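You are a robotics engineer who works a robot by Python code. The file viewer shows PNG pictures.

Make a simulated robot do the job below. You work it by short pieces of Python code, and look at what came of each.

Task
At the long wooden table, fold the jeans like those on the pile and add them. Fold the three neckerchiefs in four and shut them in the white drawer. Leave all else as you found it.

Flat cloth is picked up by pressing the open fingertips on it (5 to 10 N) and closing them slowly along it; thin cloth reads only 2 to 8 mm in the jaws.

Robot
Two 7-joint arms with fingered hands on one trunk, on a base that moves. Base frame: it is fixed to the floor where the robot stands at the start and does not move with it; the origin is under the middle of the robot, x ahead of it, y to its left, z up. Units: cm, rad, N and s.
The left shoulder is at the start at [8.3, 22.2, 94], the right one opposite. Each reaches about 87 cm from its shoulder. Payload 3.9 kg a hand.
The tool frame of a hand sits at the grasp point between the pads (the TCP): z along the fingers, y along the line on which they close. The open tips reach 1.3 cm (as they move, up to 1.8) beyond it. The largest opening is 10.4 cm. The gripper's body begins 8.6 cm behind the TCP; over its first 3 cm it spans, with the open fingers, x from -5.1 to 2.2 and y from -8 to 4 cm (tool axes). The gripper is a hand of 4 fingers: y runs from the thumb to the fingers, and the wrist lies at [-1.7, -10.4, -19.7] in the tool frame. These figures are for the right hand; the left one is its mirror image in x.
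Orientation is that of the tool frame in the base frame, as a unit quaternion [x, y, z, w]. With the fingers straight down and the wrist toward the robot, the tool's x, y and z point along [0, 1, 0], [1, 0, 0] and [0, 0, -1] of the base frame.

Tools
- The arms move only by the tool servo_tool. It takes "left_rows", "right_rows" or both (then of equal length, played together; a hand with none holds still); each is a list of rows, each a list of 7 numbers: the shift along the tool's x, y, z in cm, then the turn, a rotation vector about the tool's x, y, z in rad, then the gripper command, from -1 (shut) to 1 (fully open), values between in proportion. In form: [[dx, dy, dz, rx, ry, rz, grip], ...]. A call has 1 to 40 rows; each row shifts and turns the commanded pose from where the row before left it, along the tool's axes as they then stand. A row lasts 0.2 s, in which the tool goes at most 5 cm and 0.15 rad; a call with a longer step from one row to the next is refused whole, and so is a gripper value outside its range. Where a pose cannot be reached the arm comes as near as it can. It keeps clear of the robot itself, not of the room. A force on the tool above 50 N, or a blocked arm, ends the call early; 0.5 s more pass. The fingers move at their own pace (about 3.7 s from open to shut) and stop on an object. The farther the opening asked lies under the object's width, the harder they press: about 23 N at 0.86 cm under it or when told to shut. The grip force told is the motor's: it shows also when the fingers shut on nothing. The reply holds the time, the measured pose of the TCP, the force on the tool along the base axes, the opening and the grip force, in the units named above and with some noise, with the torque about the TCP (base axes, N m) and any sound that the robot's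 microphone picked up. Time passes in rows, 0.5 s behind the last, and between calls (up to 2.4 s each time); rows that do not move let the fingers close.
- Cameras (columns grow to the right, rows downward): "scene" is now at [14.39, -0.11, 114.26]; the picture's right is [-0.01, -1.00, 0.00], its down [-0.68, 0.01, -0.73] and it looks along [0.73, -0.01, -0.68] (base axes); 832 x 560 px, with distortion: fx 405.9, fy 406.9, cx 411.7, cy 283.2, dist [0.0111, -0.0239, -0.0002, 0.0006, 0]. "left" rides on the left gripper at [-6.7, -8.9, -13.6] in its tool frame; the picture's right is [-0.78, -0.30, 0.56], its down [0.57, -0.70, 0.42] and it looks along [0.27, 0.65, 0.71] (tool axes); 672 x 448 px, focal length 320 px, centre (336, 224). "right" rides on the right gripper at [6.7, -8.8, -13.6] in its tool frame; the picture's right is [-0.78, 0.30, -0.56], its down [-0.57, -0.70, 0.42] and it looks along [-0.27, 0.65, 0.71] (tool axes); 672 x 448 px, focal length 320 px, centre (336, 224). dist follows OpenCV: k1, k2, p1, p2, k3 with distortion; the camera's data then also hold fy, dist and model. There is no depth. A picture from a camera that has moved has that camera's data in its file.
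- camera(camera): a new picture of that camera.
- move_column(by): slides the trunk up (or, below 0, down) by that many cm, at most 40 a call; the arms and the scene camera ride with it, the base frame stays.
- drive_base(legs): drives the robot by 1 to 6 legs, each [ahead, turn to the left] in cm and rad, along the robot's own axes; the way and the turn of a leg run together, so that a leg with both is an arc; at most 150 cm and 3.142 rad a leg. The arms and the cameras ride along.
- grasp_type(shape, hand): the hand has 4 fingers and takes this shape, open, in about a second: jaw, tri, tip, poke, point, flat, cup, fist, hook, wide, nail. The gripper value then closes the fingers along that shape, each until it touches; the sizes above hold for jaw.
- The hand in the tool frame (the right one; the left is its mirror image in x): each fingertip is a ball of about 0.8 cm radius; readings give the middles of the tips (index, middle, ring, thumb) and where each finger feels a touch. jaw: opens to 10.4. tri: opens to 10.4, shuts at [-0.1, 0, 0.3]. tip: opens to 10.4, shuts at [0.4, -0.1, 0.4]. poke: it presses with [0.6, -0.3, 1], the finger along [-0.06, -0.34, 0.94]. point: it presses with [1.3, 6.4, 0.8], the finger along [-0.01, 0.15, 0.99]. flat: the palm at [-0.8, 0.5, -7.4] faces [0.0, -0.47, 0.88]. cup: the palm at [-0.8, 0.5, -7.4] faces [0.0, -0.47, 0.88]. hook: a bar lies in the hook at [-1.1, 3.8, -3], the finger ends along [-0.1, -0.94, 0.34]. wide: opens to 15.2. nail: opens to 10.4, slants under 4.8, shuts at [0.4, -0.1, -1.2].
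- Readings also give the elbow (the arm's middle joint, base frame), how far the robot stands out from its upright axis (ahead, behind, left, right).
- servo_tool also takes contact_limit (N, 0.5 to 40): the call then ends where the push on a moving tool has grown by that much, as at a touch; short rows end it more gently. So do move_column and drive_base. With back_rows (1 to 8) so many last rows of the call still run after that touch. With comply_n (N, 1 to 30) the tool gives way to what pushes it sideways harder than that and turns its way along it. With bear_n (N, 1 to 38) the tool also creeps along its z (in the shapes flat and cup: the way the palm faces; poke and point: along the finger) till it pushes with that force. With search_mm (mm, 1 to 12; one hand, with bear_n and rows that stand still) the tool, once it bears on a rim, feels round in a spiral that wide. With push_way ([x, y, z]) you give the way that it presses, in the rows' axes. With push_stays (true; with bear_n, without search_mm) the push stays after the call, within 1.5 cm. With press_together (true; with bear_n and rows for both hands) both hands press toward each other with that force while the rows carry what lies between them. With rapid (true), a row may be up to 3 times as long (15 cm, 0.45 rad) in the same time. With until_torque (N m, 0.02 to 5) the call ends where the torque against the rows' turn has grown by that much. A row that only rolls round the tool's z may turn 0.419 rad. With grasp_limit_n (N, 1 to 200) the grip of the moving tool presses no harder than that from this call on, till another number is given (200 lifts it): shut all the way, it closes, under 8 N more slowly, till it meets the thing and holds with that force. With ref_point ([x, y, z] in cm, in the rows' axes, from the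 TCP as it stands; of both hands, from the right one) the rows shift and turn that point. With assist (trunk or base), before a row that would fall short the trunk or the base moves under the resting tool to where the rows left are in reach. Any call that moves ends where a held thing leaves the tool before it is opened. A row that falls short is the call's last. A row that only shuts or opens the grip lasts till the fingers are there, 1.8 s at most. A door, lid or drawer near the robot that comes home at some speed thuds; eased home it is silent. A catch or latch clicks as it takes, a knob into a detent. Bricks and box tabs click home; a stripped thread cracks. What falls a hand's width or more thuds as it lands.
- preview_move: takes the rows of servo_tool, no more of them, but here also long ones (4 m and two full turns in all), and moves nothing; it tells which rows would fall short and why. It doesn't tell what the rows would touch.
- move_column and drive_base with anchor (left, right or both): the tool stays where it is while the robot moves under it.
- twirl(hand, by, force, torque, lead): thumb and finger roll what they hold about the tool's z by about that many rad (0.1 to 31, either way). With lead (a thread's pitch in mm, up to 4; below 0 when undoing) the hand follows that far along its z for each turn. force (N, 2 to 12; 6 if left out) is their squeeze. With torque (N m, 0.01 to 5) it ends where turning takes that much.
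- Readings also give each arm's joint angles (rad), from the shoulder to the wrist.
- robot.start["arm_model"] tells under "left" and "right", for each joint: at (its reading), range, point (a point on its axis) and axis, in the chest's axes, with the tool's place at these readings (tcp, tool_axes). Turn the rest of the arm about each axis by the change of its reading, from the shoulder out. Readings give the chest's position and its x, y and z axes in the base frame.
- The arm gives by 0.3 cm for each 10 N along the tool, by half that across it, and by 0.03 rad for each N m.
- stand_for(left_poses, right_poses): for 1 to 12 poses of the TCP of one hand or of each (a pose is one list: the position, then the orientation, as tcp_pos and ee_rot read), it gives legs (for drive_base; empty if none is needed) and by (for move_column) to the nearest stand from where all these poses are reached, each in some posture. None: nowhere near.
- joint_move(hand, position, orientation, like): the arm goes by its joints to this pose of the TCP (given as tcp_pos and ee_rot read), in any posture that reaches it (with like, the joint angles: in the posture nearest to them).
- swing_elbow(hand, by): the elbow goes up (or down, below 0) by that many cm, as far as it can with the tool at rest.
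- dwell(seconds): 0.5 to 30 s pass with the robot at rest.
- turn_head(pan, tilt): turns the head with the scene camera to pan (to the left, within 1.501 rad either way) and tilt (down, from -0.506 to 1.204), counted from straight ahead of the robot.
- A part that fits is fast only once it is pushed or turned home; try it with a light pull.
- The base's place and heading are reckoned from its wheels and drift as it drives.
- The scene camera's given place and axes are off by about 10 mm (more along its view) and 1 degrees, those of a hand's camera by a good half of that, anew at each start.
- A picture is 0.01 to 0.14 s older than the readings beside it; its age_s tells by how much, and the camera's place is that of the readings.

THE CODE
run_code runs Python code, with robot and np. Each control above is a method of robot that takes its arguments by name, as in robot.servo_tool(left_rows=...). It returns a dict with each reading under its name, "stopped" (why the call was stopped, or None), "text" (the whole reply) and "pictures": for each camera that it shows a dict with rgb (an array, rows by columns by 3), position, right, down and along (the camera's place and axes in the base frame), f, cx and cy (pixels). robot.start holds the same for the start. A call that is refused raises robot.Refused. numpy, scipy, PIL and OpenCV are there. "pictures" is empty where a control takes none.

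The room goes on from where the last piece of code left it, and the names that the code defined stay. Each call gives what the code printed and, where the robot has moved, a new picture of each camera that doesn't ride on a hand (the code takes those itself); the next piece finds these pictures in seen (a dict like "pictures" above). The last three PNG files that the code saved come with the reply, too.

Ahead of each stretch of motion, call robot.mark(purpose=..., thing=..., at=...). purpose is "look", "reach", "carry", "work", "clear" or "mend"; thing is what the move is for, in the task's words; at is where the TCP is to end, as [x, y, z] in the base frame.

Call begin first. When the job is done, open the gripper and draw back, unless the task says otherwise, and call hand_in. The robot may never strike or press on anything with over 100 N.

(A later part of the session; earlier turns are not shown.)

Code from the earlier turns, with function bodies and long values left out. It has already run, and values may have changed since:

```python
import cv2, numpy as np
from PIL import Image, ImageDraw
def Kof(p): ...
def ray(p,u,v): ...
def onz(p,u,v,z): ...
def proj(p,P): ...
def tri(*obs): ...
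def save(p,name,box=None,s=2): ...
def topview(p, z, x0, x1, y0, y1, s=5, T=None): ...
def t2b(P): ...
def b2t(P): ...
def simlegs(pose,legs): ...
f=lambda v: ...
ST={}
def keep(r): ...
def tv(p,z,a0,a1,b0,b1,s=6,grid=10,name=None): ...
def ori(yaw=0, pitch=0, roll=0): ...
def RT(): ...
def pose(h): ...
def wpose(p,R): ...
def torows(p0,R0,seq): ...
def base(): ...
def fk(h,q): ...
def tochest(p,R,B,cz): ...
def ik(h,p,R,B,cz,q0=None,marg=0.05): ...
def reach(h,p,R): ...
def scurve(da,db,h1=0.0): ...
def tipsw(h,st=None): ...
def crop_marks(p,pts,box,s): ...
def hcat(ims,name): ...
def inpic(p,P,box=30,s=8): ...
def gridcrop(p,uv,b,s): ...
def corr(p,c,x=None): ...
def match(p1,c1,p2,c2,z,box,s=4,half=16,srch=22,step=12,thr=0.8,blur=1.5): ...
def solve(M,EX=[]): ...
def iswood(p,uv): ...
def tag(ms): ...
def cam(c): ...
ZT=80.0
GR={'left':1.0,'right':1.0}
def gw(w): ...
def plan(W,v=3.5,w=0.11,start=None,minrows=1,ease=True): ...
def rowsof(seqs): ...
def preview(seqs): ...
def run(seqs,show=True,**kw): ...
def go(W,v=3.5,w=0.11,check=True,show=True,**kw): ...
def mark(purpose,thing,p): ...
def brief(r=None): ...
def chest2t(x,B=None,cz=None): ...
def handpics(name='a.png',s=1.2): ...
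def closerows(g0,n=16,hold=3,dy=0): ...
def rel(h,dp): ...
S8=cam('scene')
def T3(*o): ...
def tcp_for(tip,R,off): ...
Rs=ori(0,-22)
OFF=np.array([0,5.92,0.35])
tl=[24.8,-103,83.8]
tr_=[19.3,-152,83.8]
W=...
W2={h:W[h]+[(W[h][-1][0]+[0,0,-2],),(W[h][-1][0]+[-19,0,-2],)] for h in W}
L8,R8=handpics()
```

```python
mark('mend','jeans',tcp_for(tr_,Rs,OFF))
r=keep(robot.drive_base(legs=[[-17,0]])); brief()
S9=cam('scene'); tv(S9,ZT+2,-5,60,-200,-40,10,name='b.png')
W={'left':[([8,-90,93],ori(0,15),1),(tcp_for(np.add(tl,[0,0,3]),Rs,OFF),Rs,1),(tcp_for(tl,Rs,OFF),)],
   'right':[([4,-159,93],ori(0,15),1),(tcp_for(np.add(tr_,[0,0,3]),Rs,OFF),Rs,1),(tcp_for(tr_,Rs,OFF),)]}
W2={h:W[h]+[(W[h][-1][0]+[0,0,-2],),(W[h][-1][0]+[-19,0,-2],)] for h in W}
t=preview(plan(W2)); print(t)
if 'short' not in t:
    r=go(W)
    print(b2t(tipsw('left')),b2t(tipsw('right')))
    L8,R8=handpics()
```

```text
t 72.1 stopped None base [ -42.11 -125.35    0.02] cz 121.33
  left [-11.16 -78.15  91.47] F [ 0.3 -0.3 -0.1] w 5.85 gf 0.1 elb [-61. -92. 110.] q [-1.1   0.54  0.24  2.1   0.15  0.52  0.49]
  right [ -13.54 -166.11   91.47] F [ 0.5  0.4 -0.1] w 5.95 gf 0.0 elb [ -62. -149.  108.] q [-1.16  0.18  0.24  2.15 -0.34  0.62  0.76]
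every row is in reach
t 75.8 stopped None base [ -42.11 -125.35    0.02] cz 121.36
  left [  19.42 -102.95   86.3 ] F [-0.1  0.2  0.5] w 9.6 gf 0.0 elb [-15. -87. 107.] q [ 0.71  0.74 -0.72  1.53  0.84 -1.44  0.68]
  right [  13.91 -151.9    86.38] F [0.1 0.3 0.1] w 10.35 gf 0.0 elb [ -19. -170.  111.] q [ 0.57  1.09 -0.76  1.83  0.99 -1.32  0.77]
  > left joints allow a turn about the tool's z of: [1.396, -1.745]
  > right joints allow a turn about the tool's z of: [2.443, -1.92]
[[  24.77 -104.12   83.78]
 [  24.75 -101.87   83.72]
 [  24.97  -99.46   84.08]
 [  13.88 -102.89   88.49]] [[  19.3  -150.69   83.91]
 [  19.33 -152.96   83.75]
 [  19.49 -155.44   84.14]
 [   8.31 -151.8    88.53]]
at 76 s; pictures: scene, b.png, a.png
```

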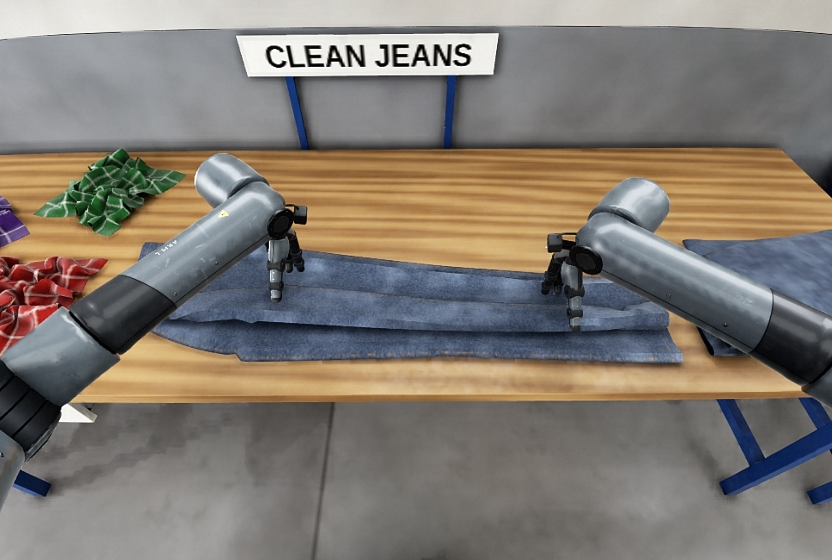

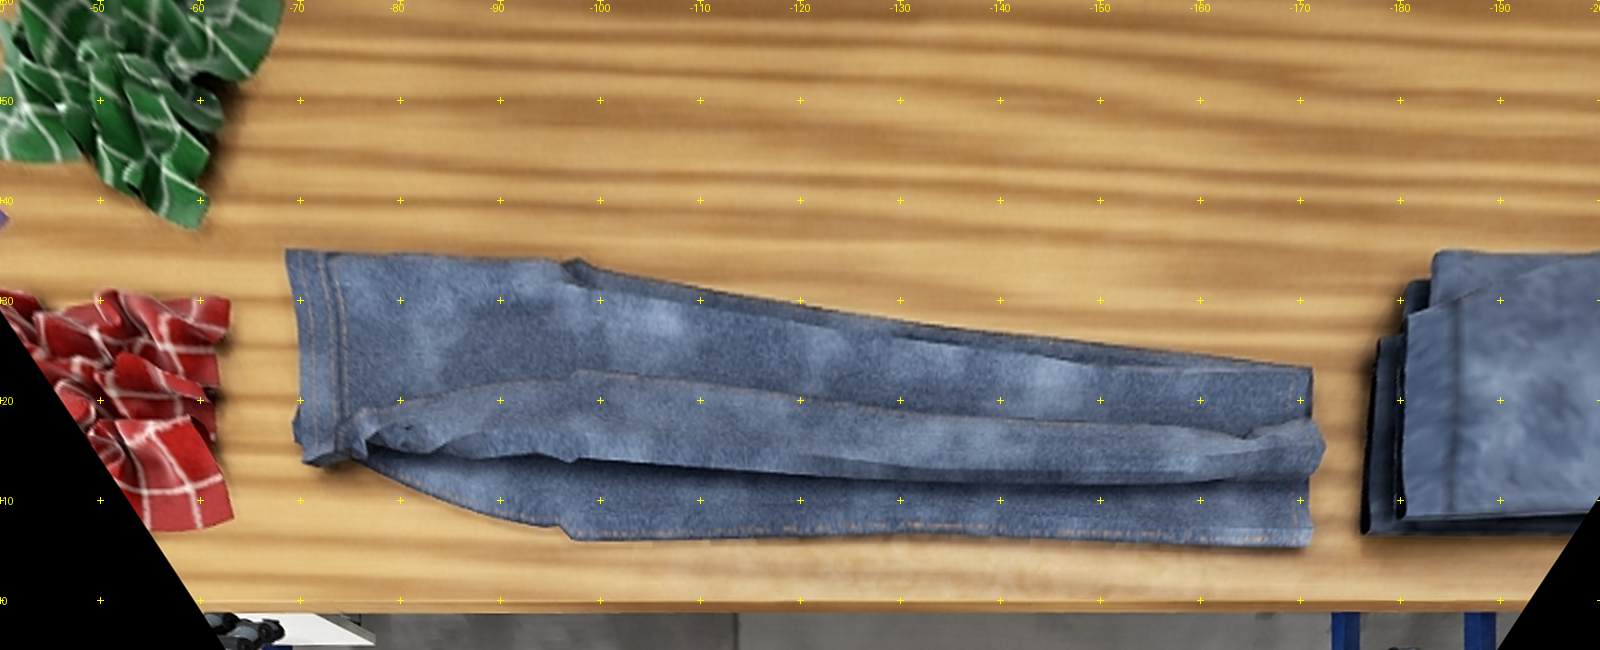

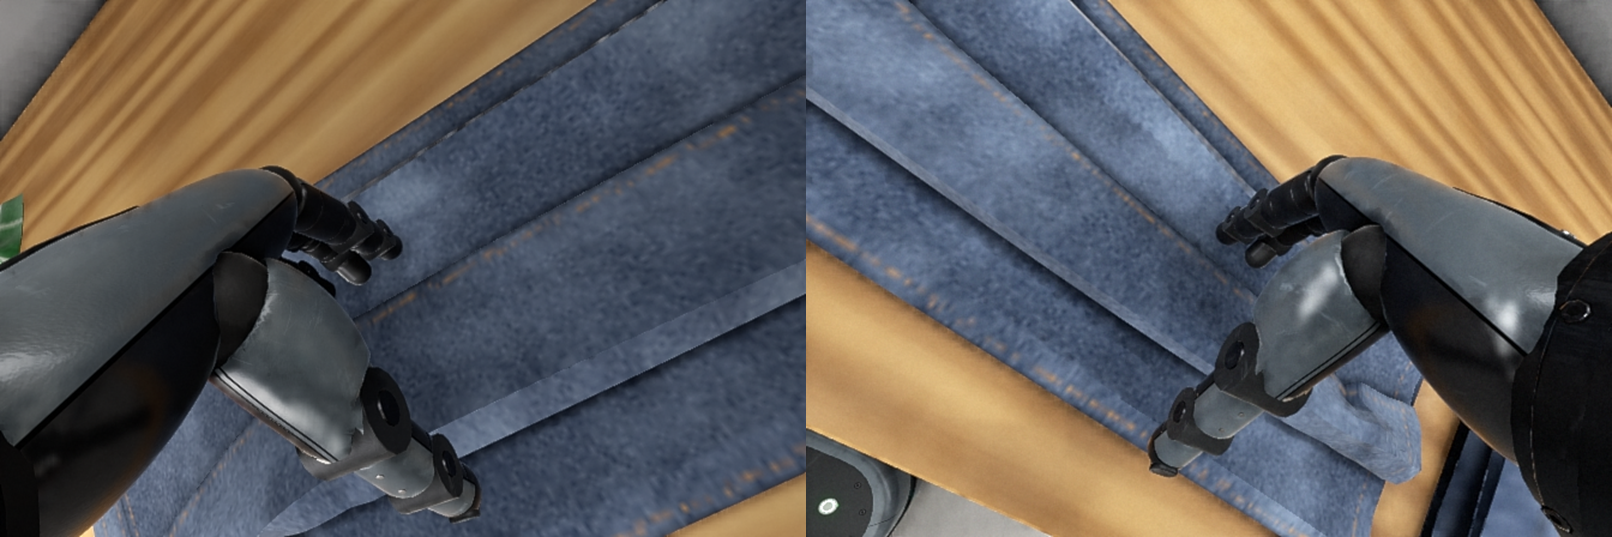

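```python
r=go({'left':[(rel('left',[0,0,-2.2]),)],'right':[(rel('right',[0,0,-2.0]),)]},v=0.6,contact_limit=1.5)
print(b2t(tipsw('left'))[1],b2t(tipsw('right'))[1])
r=go({'left':[(rel('left',[-6,0,0]),)],'right':[(rel('right',[-6,0,0]),)]},v=1.2)
L8,R8=handpics(); S9=cam('scene'); tv(S9,ZT+2,-5,60,-200,-40,10,name='b.png')
```

```text
t 79.4 stopped None base [ -42.11 -125.35    0.02] cz 121.35
  left [  19.46 -102.97   84.1 ] F [-0.   0.2  0.4] w 9.6 gf 0.1 elb [-15. -87. 106.] q [ 0.7   0.71 -0.74  1.5   0.82 -1.39  0.67]
  right [  13.88 -152.     84.39] F [ 0.5  0.3 -0.2] w 10.35 gf 0.0 elb [ -19. -170.  110.] q [ 0.55  1.06 -0.78  1.8   0.96 -1.28  0.77]
  > left joints allow a turn about the tool's z of: [1.396, -1.571]
  > right joints allow a turn about the tool's z of: [2.269, -1.92]
[  24.79 -101.89   81.53] [  19.31 -153.06   81.77]
t 81.0 stopped None base [ -42.11 -125.35    0.02] cz 121.35
  left [  13.38 -102.89   84.17] F [0.2 0.  0.3] w 9.6 gf 0.0 elb [-20. -84. 105.] q [ 0.52  0.82 -0.7   1.78  0.78 -1.44  0.76]
  right [   7.91 -151.99   84.38] F [ 0.4  0.5 -0.2] w 10.35 gf 0.1 elb [ -24. -172.  111.] q [ 0.39  1.19 -0.73  2.04  0.92 -1.26  0.87]
  > left joints allow a turn about the tool's z of: [1.92, -2.269]
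  > right joints allow a turn about the tool's z of: [2.269, -3.491]
at 82 s; pictures: scene, a.png, b.png
```

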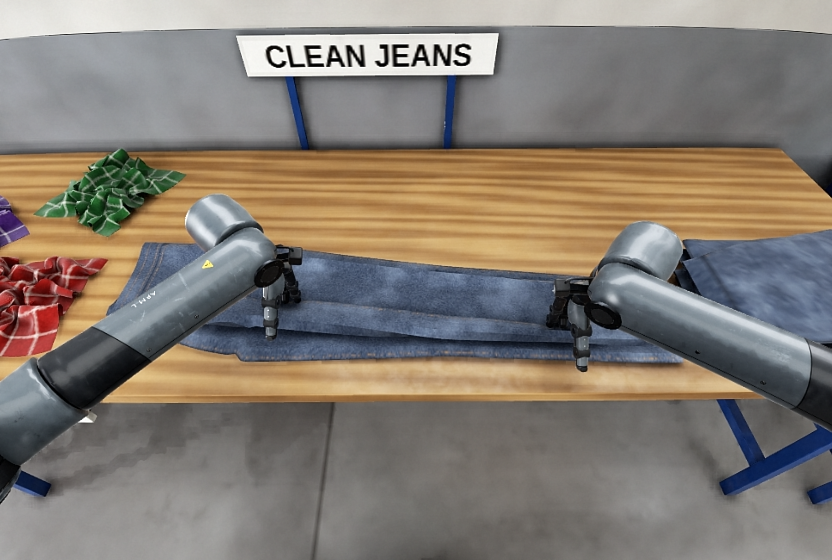

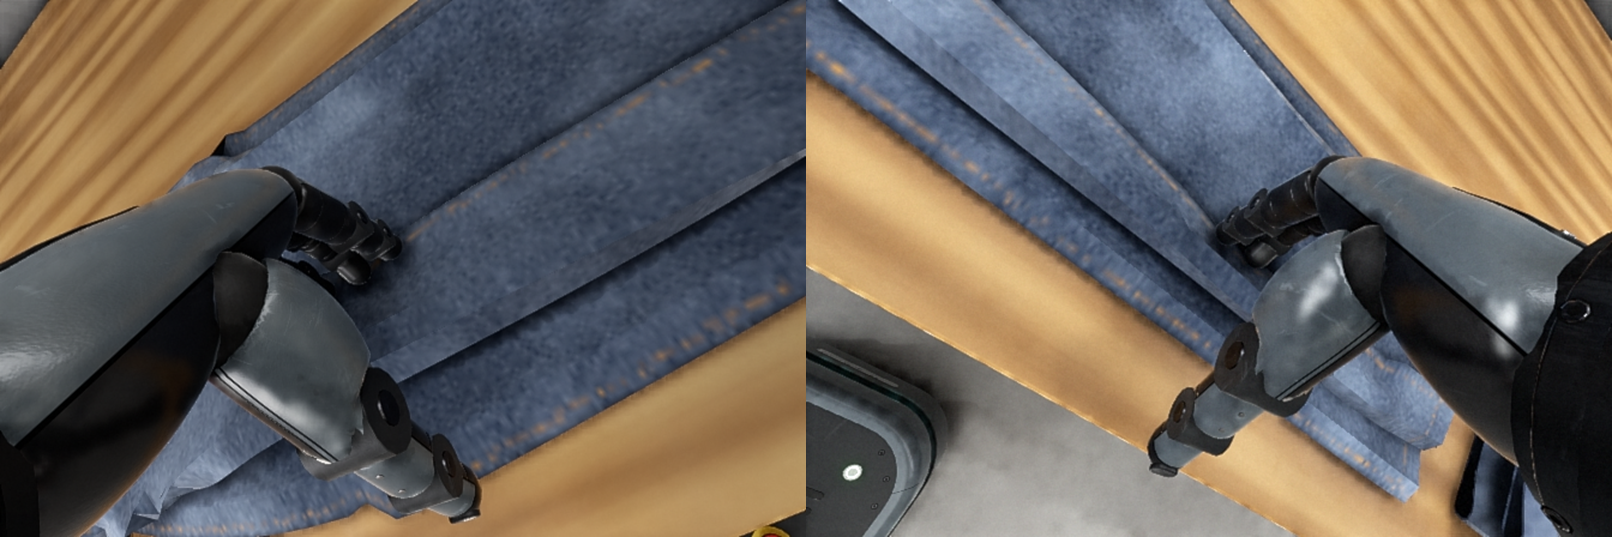

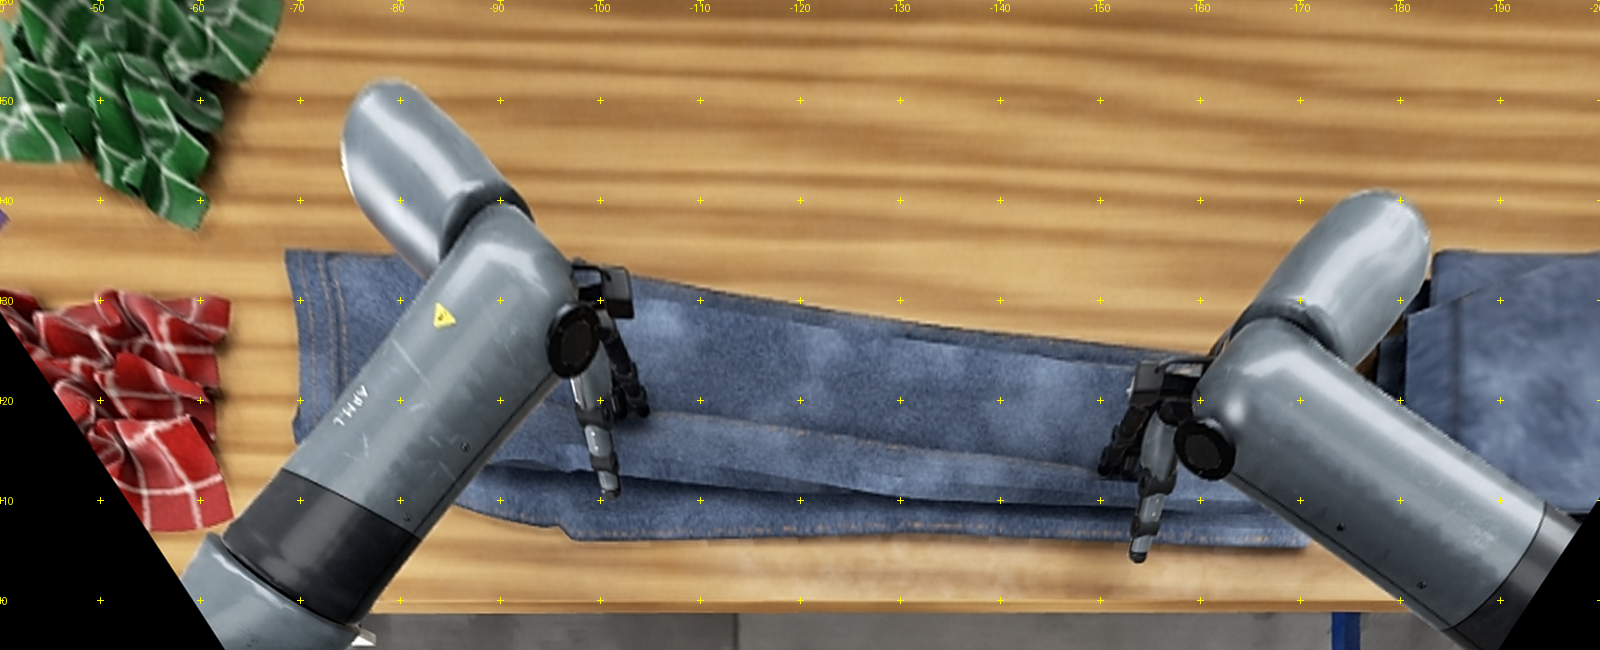

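```python
mark('mend','jeans',rel('right',[-10,0,4]))
r=go({'left':[(rel('left',[-8,0,0]),),(rel('left',[-12.5,0,0.8]),),(rel('left',[-15,0,2.5]),)],'right':[(rel('right',[-4.5,0,0]),),(rel('right',[-8,0,0.8]),),(rel('right',[-10.5,0,2.5]),)]},v=1.3)
L8,R8=handpics(); S9=cam('scene'); tv(S9,ZT+2,-5,60,-200,-40,10,name='b.png')
```

```text
t 85.0 stopped None base [ -42.11 -125.35    0.02] cz 121.4
  left [  -1.58 -102.98   86.73] F [0.1 0.4 0. ] w 9.6 gf 0.1 elb [-30. -78. 107.] q [ 0.13  1.08 -0.57  2.37  0.72 -1.49  0.97]
  right [  -2.62 -152.01   86.93] F [ 0.3  0.2 -0.3] w 10.35 gf 0.0 elb [ -30. -176.  119.] q [ 0.08  1.52 -0.59  2.43  0.9  -1.15  1.06]
  > left joints allow a turn about the tool's z of: [4.014, -1.745]
  > right joints allow a turn about the tool's z of: [1.92, -4.014]
at 86 s; pictures: scene, a.png, b.png
```

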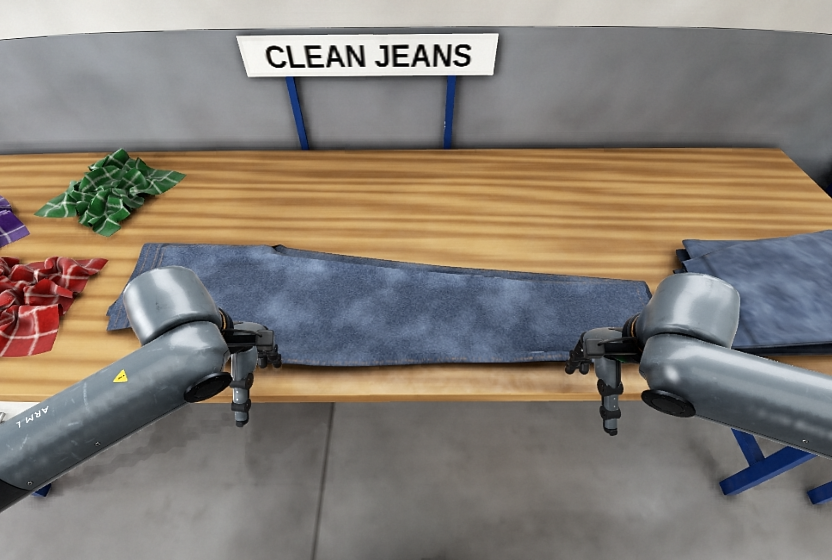

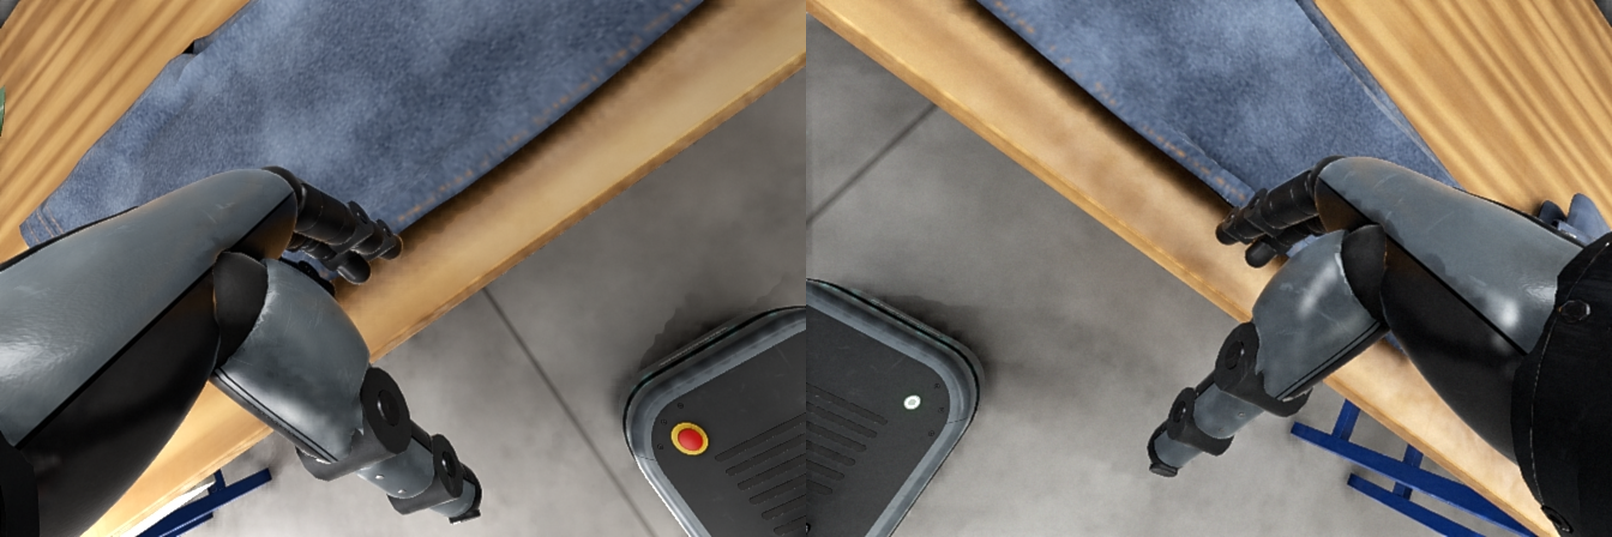

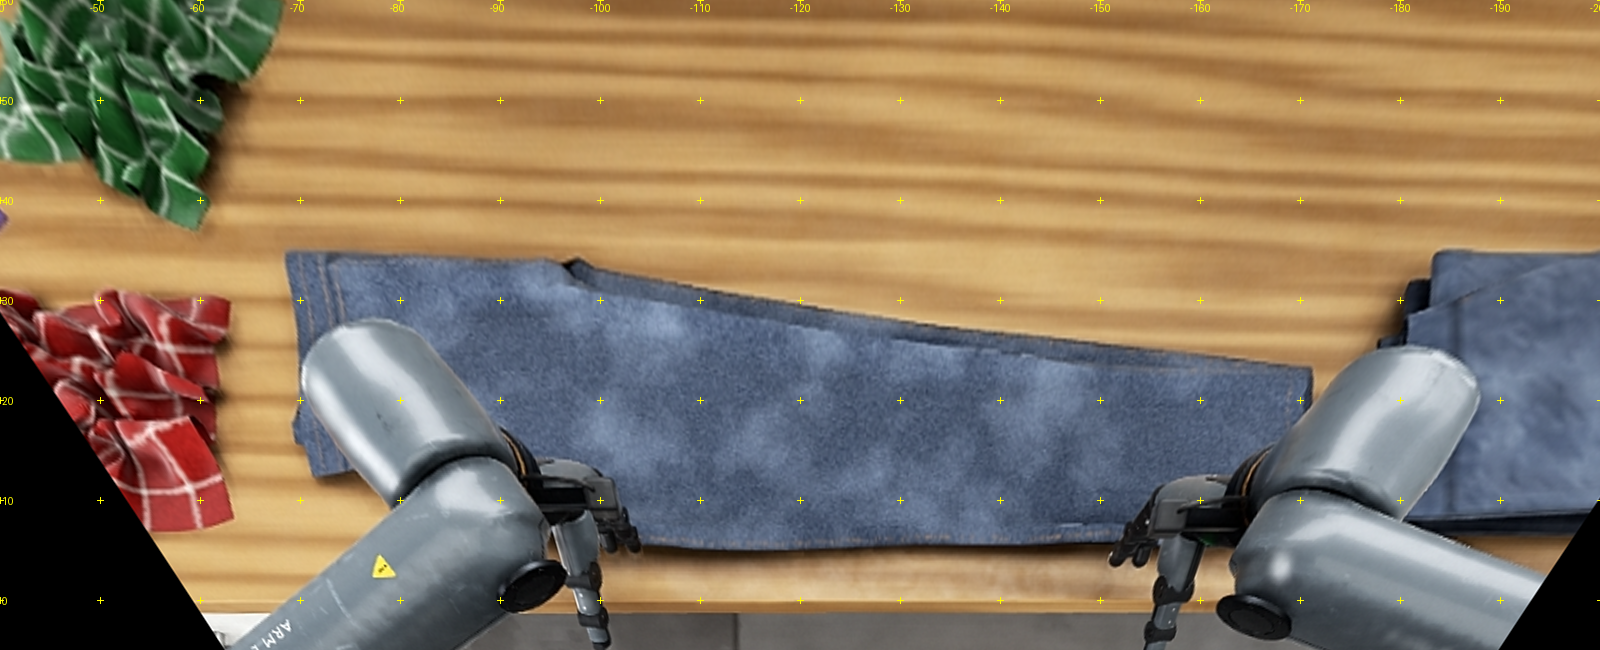

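```python
Rh=ori(88,3)
mark('reach','jeans',[14.5,-170,87])
W={'left':[([1,-97,92],ori(-10,-10),gw(8)),([4,-80,95],ori(-45,10),gw(6))],
   'right':[([2,-156,92],ori(25,-12),gw(8)),([14.5,-169,89],Rh,gw(5.5))]}
W2={'right':W['right']+[([14.5,-170,81],),([15,-138,104],),([15,-110,84],),([15,-100,86],ori(88,20))]}
t=preview(plan(W2)); print(t)
r=go(W)
L8,R8=handpics(); S9=cam('scene'); tv(S9,ZT+2,-5,60,-200,-40,10,name='b.png')
print(ST['right_fingertips'])
```

```text
every row is in reach
t 89.6 stopped None base [ -42.12 -125.34    0.02] cz 121.31
  left [  3.97 -79.99  94.99] F [-0.3 -0.1 -0.2] w 6.08 gf 0.1 elb [-39. -76. 111.] q [-0.3   1.17  0.38  1.88  1.8  -1.14 -0.83]
  right [  14.48 -169.04   88.92] F [ 0.1  0.1 -0.3] w 5.47 gf 0.1 elb [ -17. -170.  113.] q [ 0.67  1.09 -0.47  1.01  1.88 -1.61 -1.61]
  > left joints allow a turn about the tool's z of: [2.618, -3.142]
  > right joints allow a turn about the tool's z of: [4.189, -0.698]
[[0.96, 3.5, 0.35], [-1.1, 3.56, 0.35], [-3.31, 3.54, 0.0], [0.07, -3.65, 0.24]]
at 90 s; pictures: scene, a.png, b.png
```

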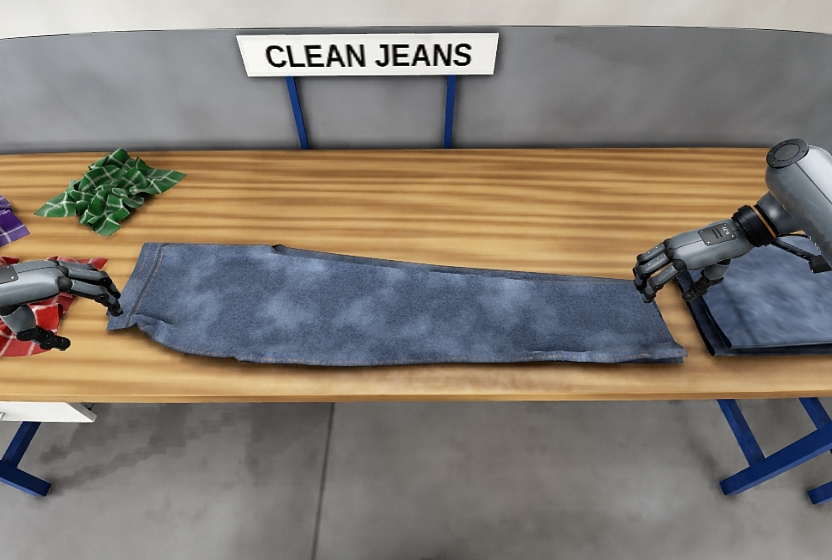

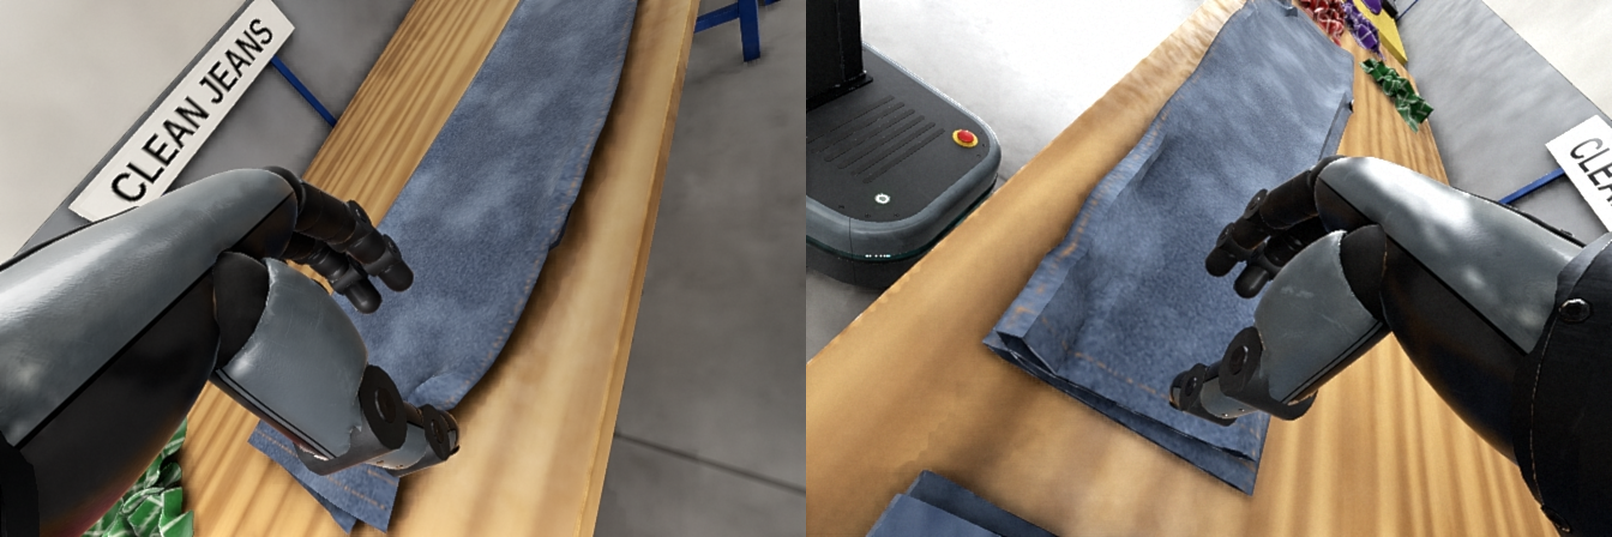

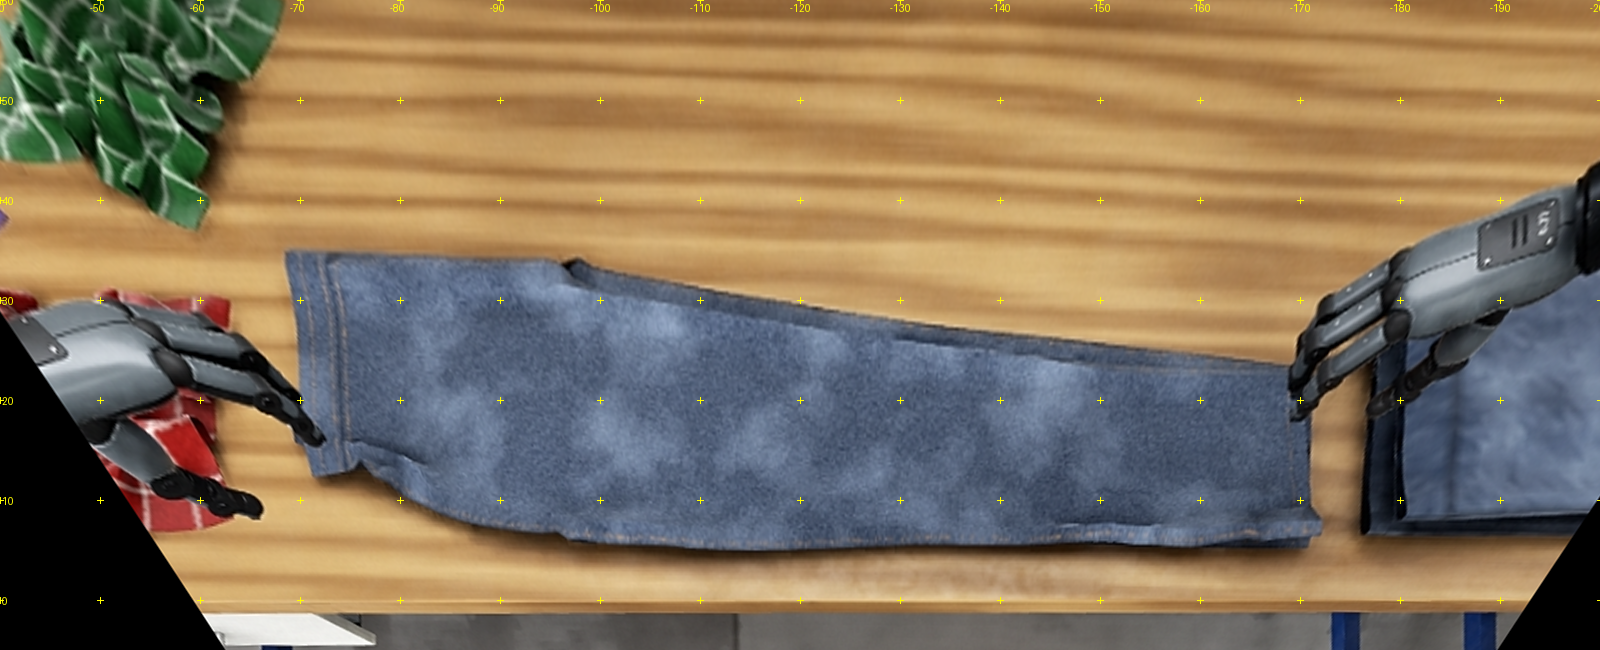

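```python
tv(R8,ZT+1,0,30,-185,-150,25,grid=5,name='c.png')
Rh=ori(88,7)
r=go({'right':[([14.2,-169.6,85],Rh),([14.2,-169.7,82.6],Rh)]},v=2.0)
print(b2t(tipsw('right')))
g=GR['right']
r=keep(robot.servo_tool(right_rows=[[0,0,0,0,0,0,g]]*8,bear_n=6)); brief(); print(b2t(tipsw('right')))
R9=cam('right'); save(R9,'a.png',s=2)
```

```text
t 91.2 stopped None base [ -42.11 -125.35    0.02] cz 121.31
  left [  3.98 -80.02  95.05] F [-0.1 -0.1  0.3] w 5.97 gf 0.1 elb [-39. -76. 111.] q [-0.3   1.17  0.38  1.88  1.8  -1.14 -0.82]
  right [  14.18 -169.68   82.56] F [ 0.2  0.2 -0.1] w 5.47 gf 0.0 elb [ -14. -167.  111.] q [ 0.74  0.93 -0.48  0.67  1.83 -1.63 -1.84]
  > right joints allow a turn about the tool's z of: [1.222, 0.0]
[[  13.34 -166.13   82.63]
 [  15.41 -166.15   82.65]
 [  17.61 -166.29   83.01]
 [  13.98 -173.27   81.88]]
t 93.2 stopped None base [ -42.12 -125.34    0.02] cz 121.34
  left [  3.96 -79.97  95.01] F [-0.  -0.1  0.2] w 5.97 gf 0.0 elb [-39. -76. 111.] q [-0.3   1.17  0.38  1.88  1.8  -1.14 -0.82]
  right [  14.27 -169.59   81.83] F [-0.9 -0.   5.8] w 5.53 gf 0.1 elb [ -14. -166.  111.] q [ 0.76  0.9  -0.48  0.62  1.81 -1.62 -1.87]
  > left_mean force: [-0.06, -0.08, 0.22]
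  > right_mean force: [-0.31, -0.25, 3.5]
  > right_touch: [-, -, -, [0.37, -4.13, 1.32]]
  > right joints allow a turn about the tool's z of: [1.222, 0.0]
[[  13.45 -166.04   81.88]
 [  15.51 -166.06   81.9 ]
 [  17.71 -166.21   82.26]
 [  14.07 -173.19   81.17]]
at 93 s; pictures: scene, c.png, a.png
```

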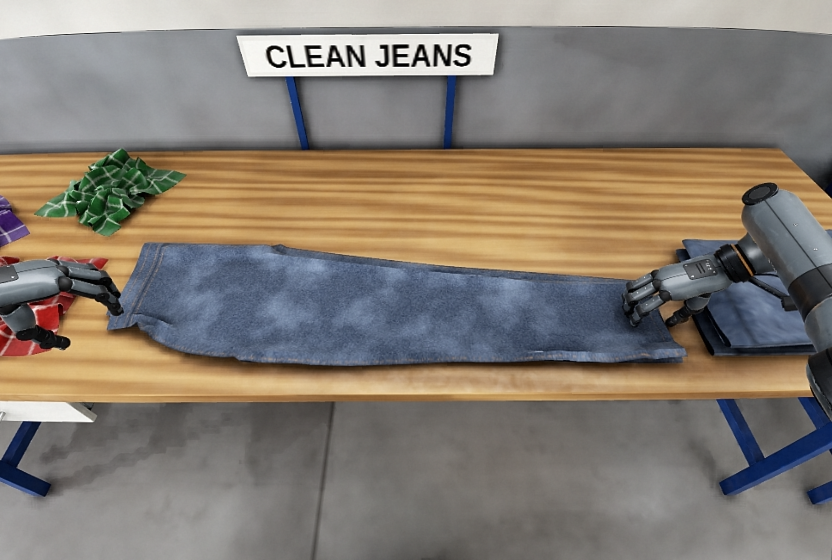

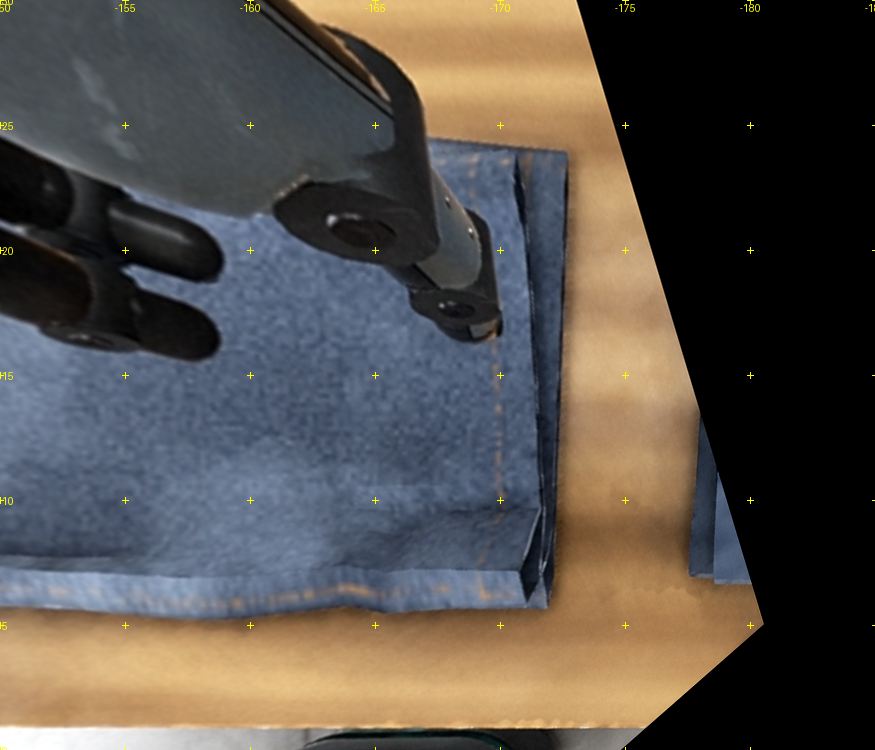

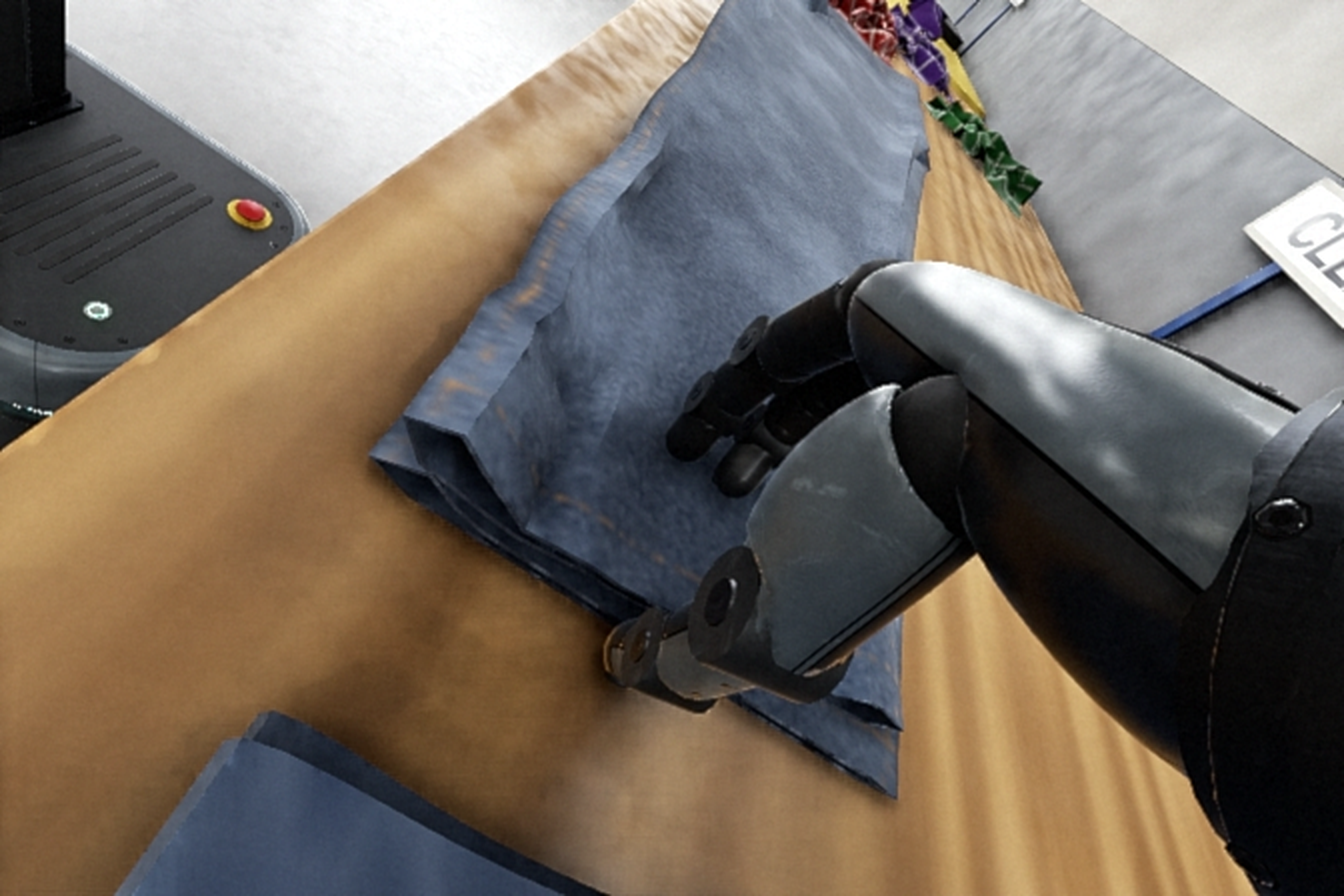

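```python
g=GR['right']; n=14
rows=[[0,0,0.13,0.04,0,0,g]]*2+[[0,0,0,0,0,0,g]]*1+[[0,2.3/n,0,0,0,0,float(g+(-1-g)*(i+1)/n)] for i in range(n)]+[[0,0,0,0,0,0,-1]]*3
r=keep(robot.servo_tool(right_rows=rows,bear_n=7)); GR['right']=-1; brief(); print(b2t(tipsw('right')))
R9=cam('right'); save(R9,'a.png',s=2)
```

```text
t 97.4 stopped None base [ -42.11 -125.35    0.02] cz 121.34
  left [  3.96 -79.98  95.04] F [ 0.1 -0.  -0.1] w 5.97 gf 0.0 elb [-39. -76. 111.] q [-0.3   1.17  0.38  1.88  1.8  -1.14 -0.82]
  right [  14.36 -167.25   81.58] F [-0.3 -1.9  7.4] w 1.15 gf 22.3 elb [ -17. -168.  110.] q [ 0.63  0.96 -0.48  0.93  1.8  -1.51 -1.7 ]
  > left_mean force: [0.08, 0.12, -0.06]
  > right_mean force: [0.49, -1.96, 7.22]
  > right joints allow a turn about the tool's z of: [3.665, -0.349]
[[  13.62 -166.02   81.3 ]
 [  15.45 -166.     81.35]
 [  17.39 -166.4    81.53]
 [  14.24 -167.74   81.56]]
at 97 s; pictures: scene, a.png
```

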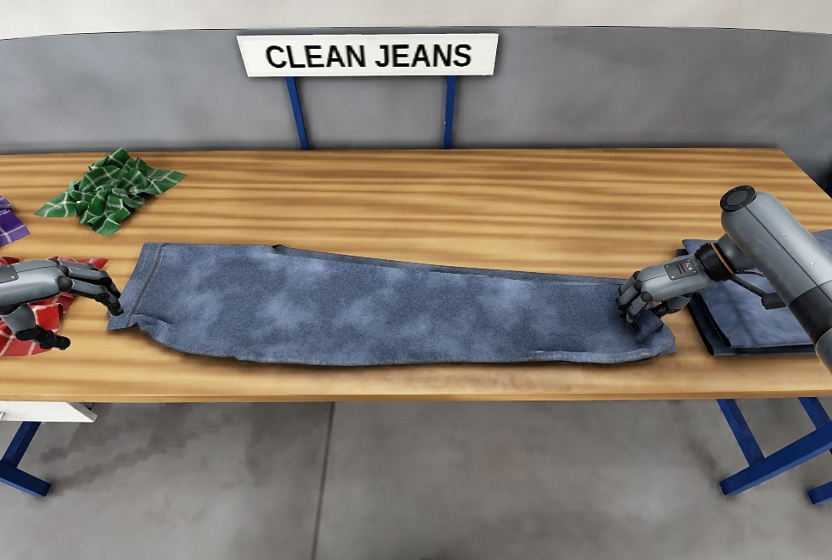

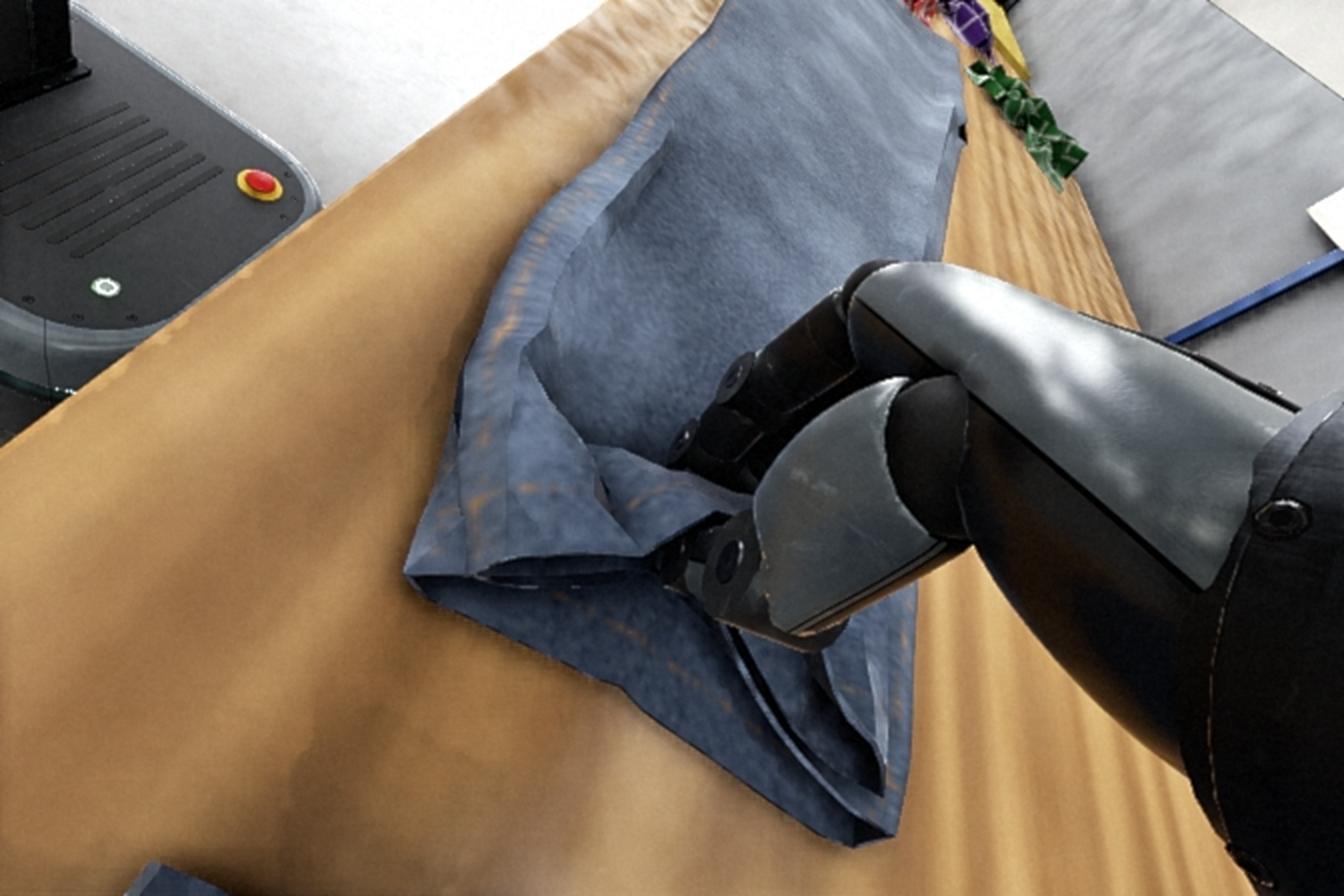

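```python
mark('work','jeans',[15.5,-111,86])
for pt in (-35,-25,-15):
    W={'right':[([14.5,-165,87],ori(88,2)),([14.8,-154,98],ori(88,-5)),([15.1,-139,103],ori(88,-12)),([15.4,-124,97],ori(88,pt*0.8)),([15.5,-113,87.5],ori(88,pt))]}
    t=preview(plan(W,v=2.8)); print(pt,t)
    if 'short' not in t: break
r=go(W,v=2.8)
L8,R8=handpics(); S9=cam('scene'); tv(S9,ZT+2,-5,60,-200,-40,10,name='b.png')
```

```text
-35 every row is in reach
t 103.1 stopped None base [ -42.12 -125.34    0.02] cz 121.6
  left [  4.04 -80.    95.04] F [ 0.4  0.1 -0.1] w 5.97 gf 0.1 elb [-39. -76. 111.] q [-0.3   1.16  0.37  1.88  1.8  -1.14 -0.83]
  right [  15.67 -113.06   86.76] F [ 0.5 -0.4 -0.6] w 0.62 gf 22.9 elb [  -7. -134.  115.] q [ 1.38 -0.09 -1.26  0.68  1.33 -1.38 -0.5 ]
  > right joints allow a turn about the tool's z of: [1.571, 0.0]
at 103 s; pictures: scene, a.png, b.png
```

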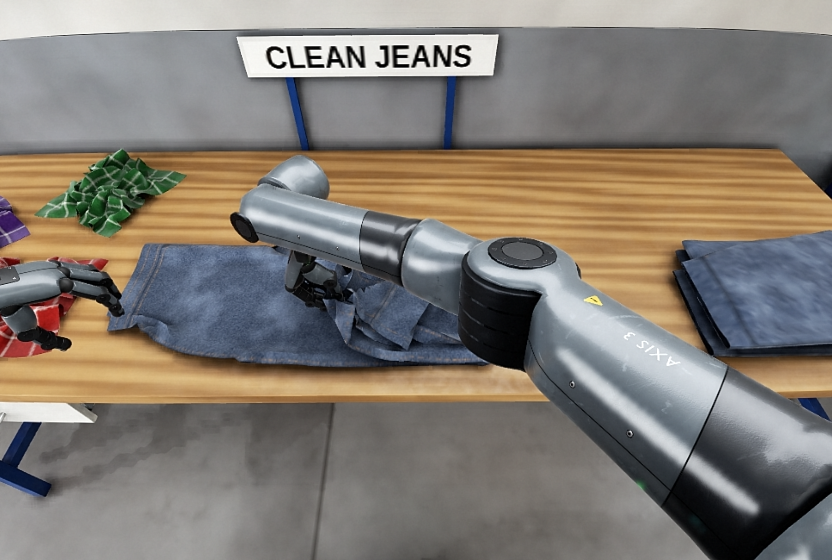

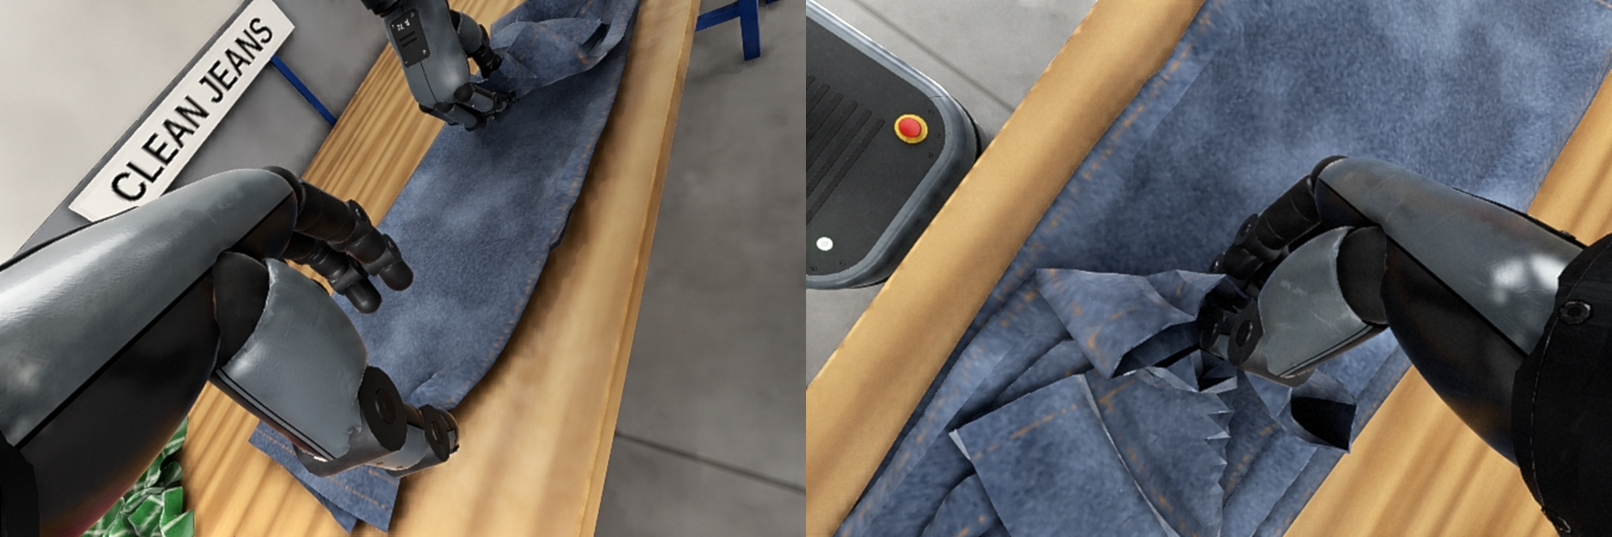

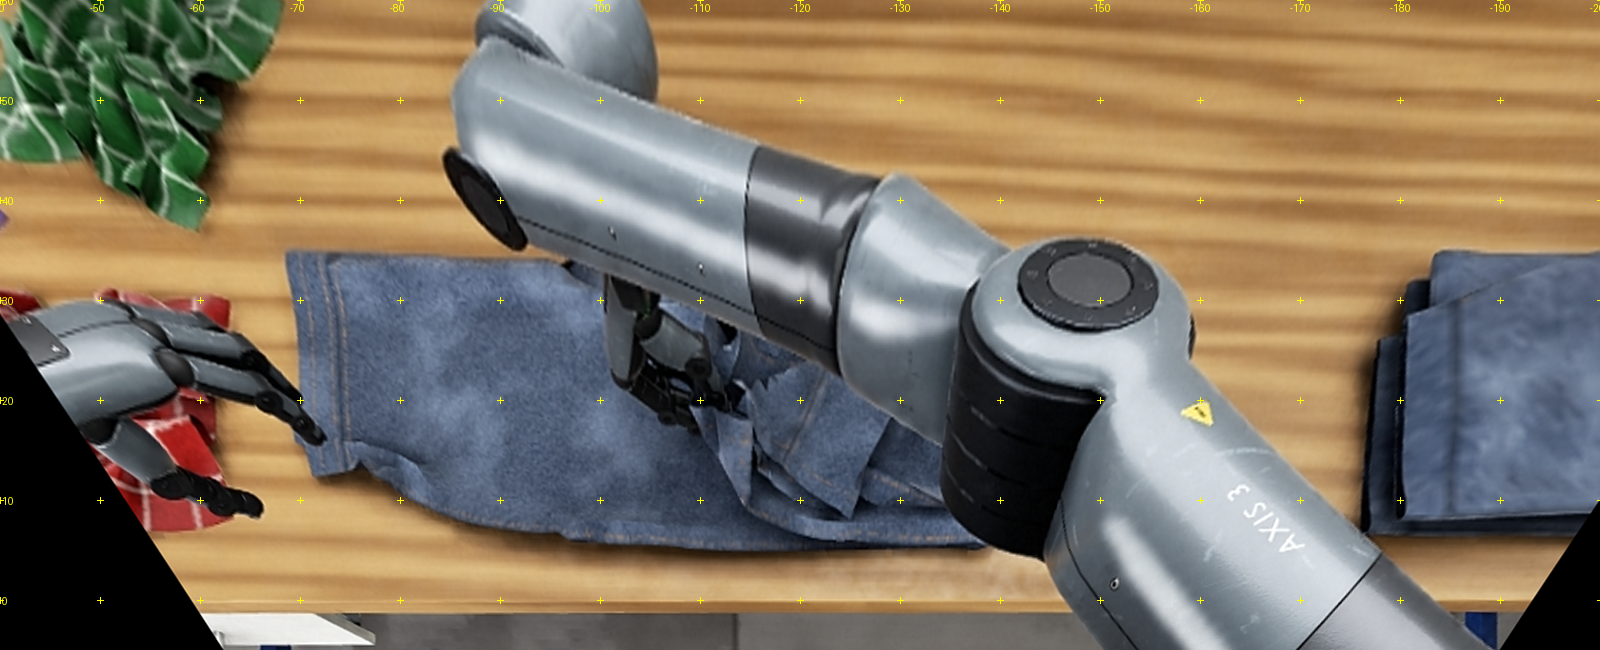

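```python
save(R8,'a.png',box=(60,170,520,448),s=3.5); save(S9,'b.png',box=(280,250,520,380),s=7); save(L8,'c.png',box=(330,0,570,140),s=6)
```

```text
at 103 s; pictures: a.png, b.png, c.png
```

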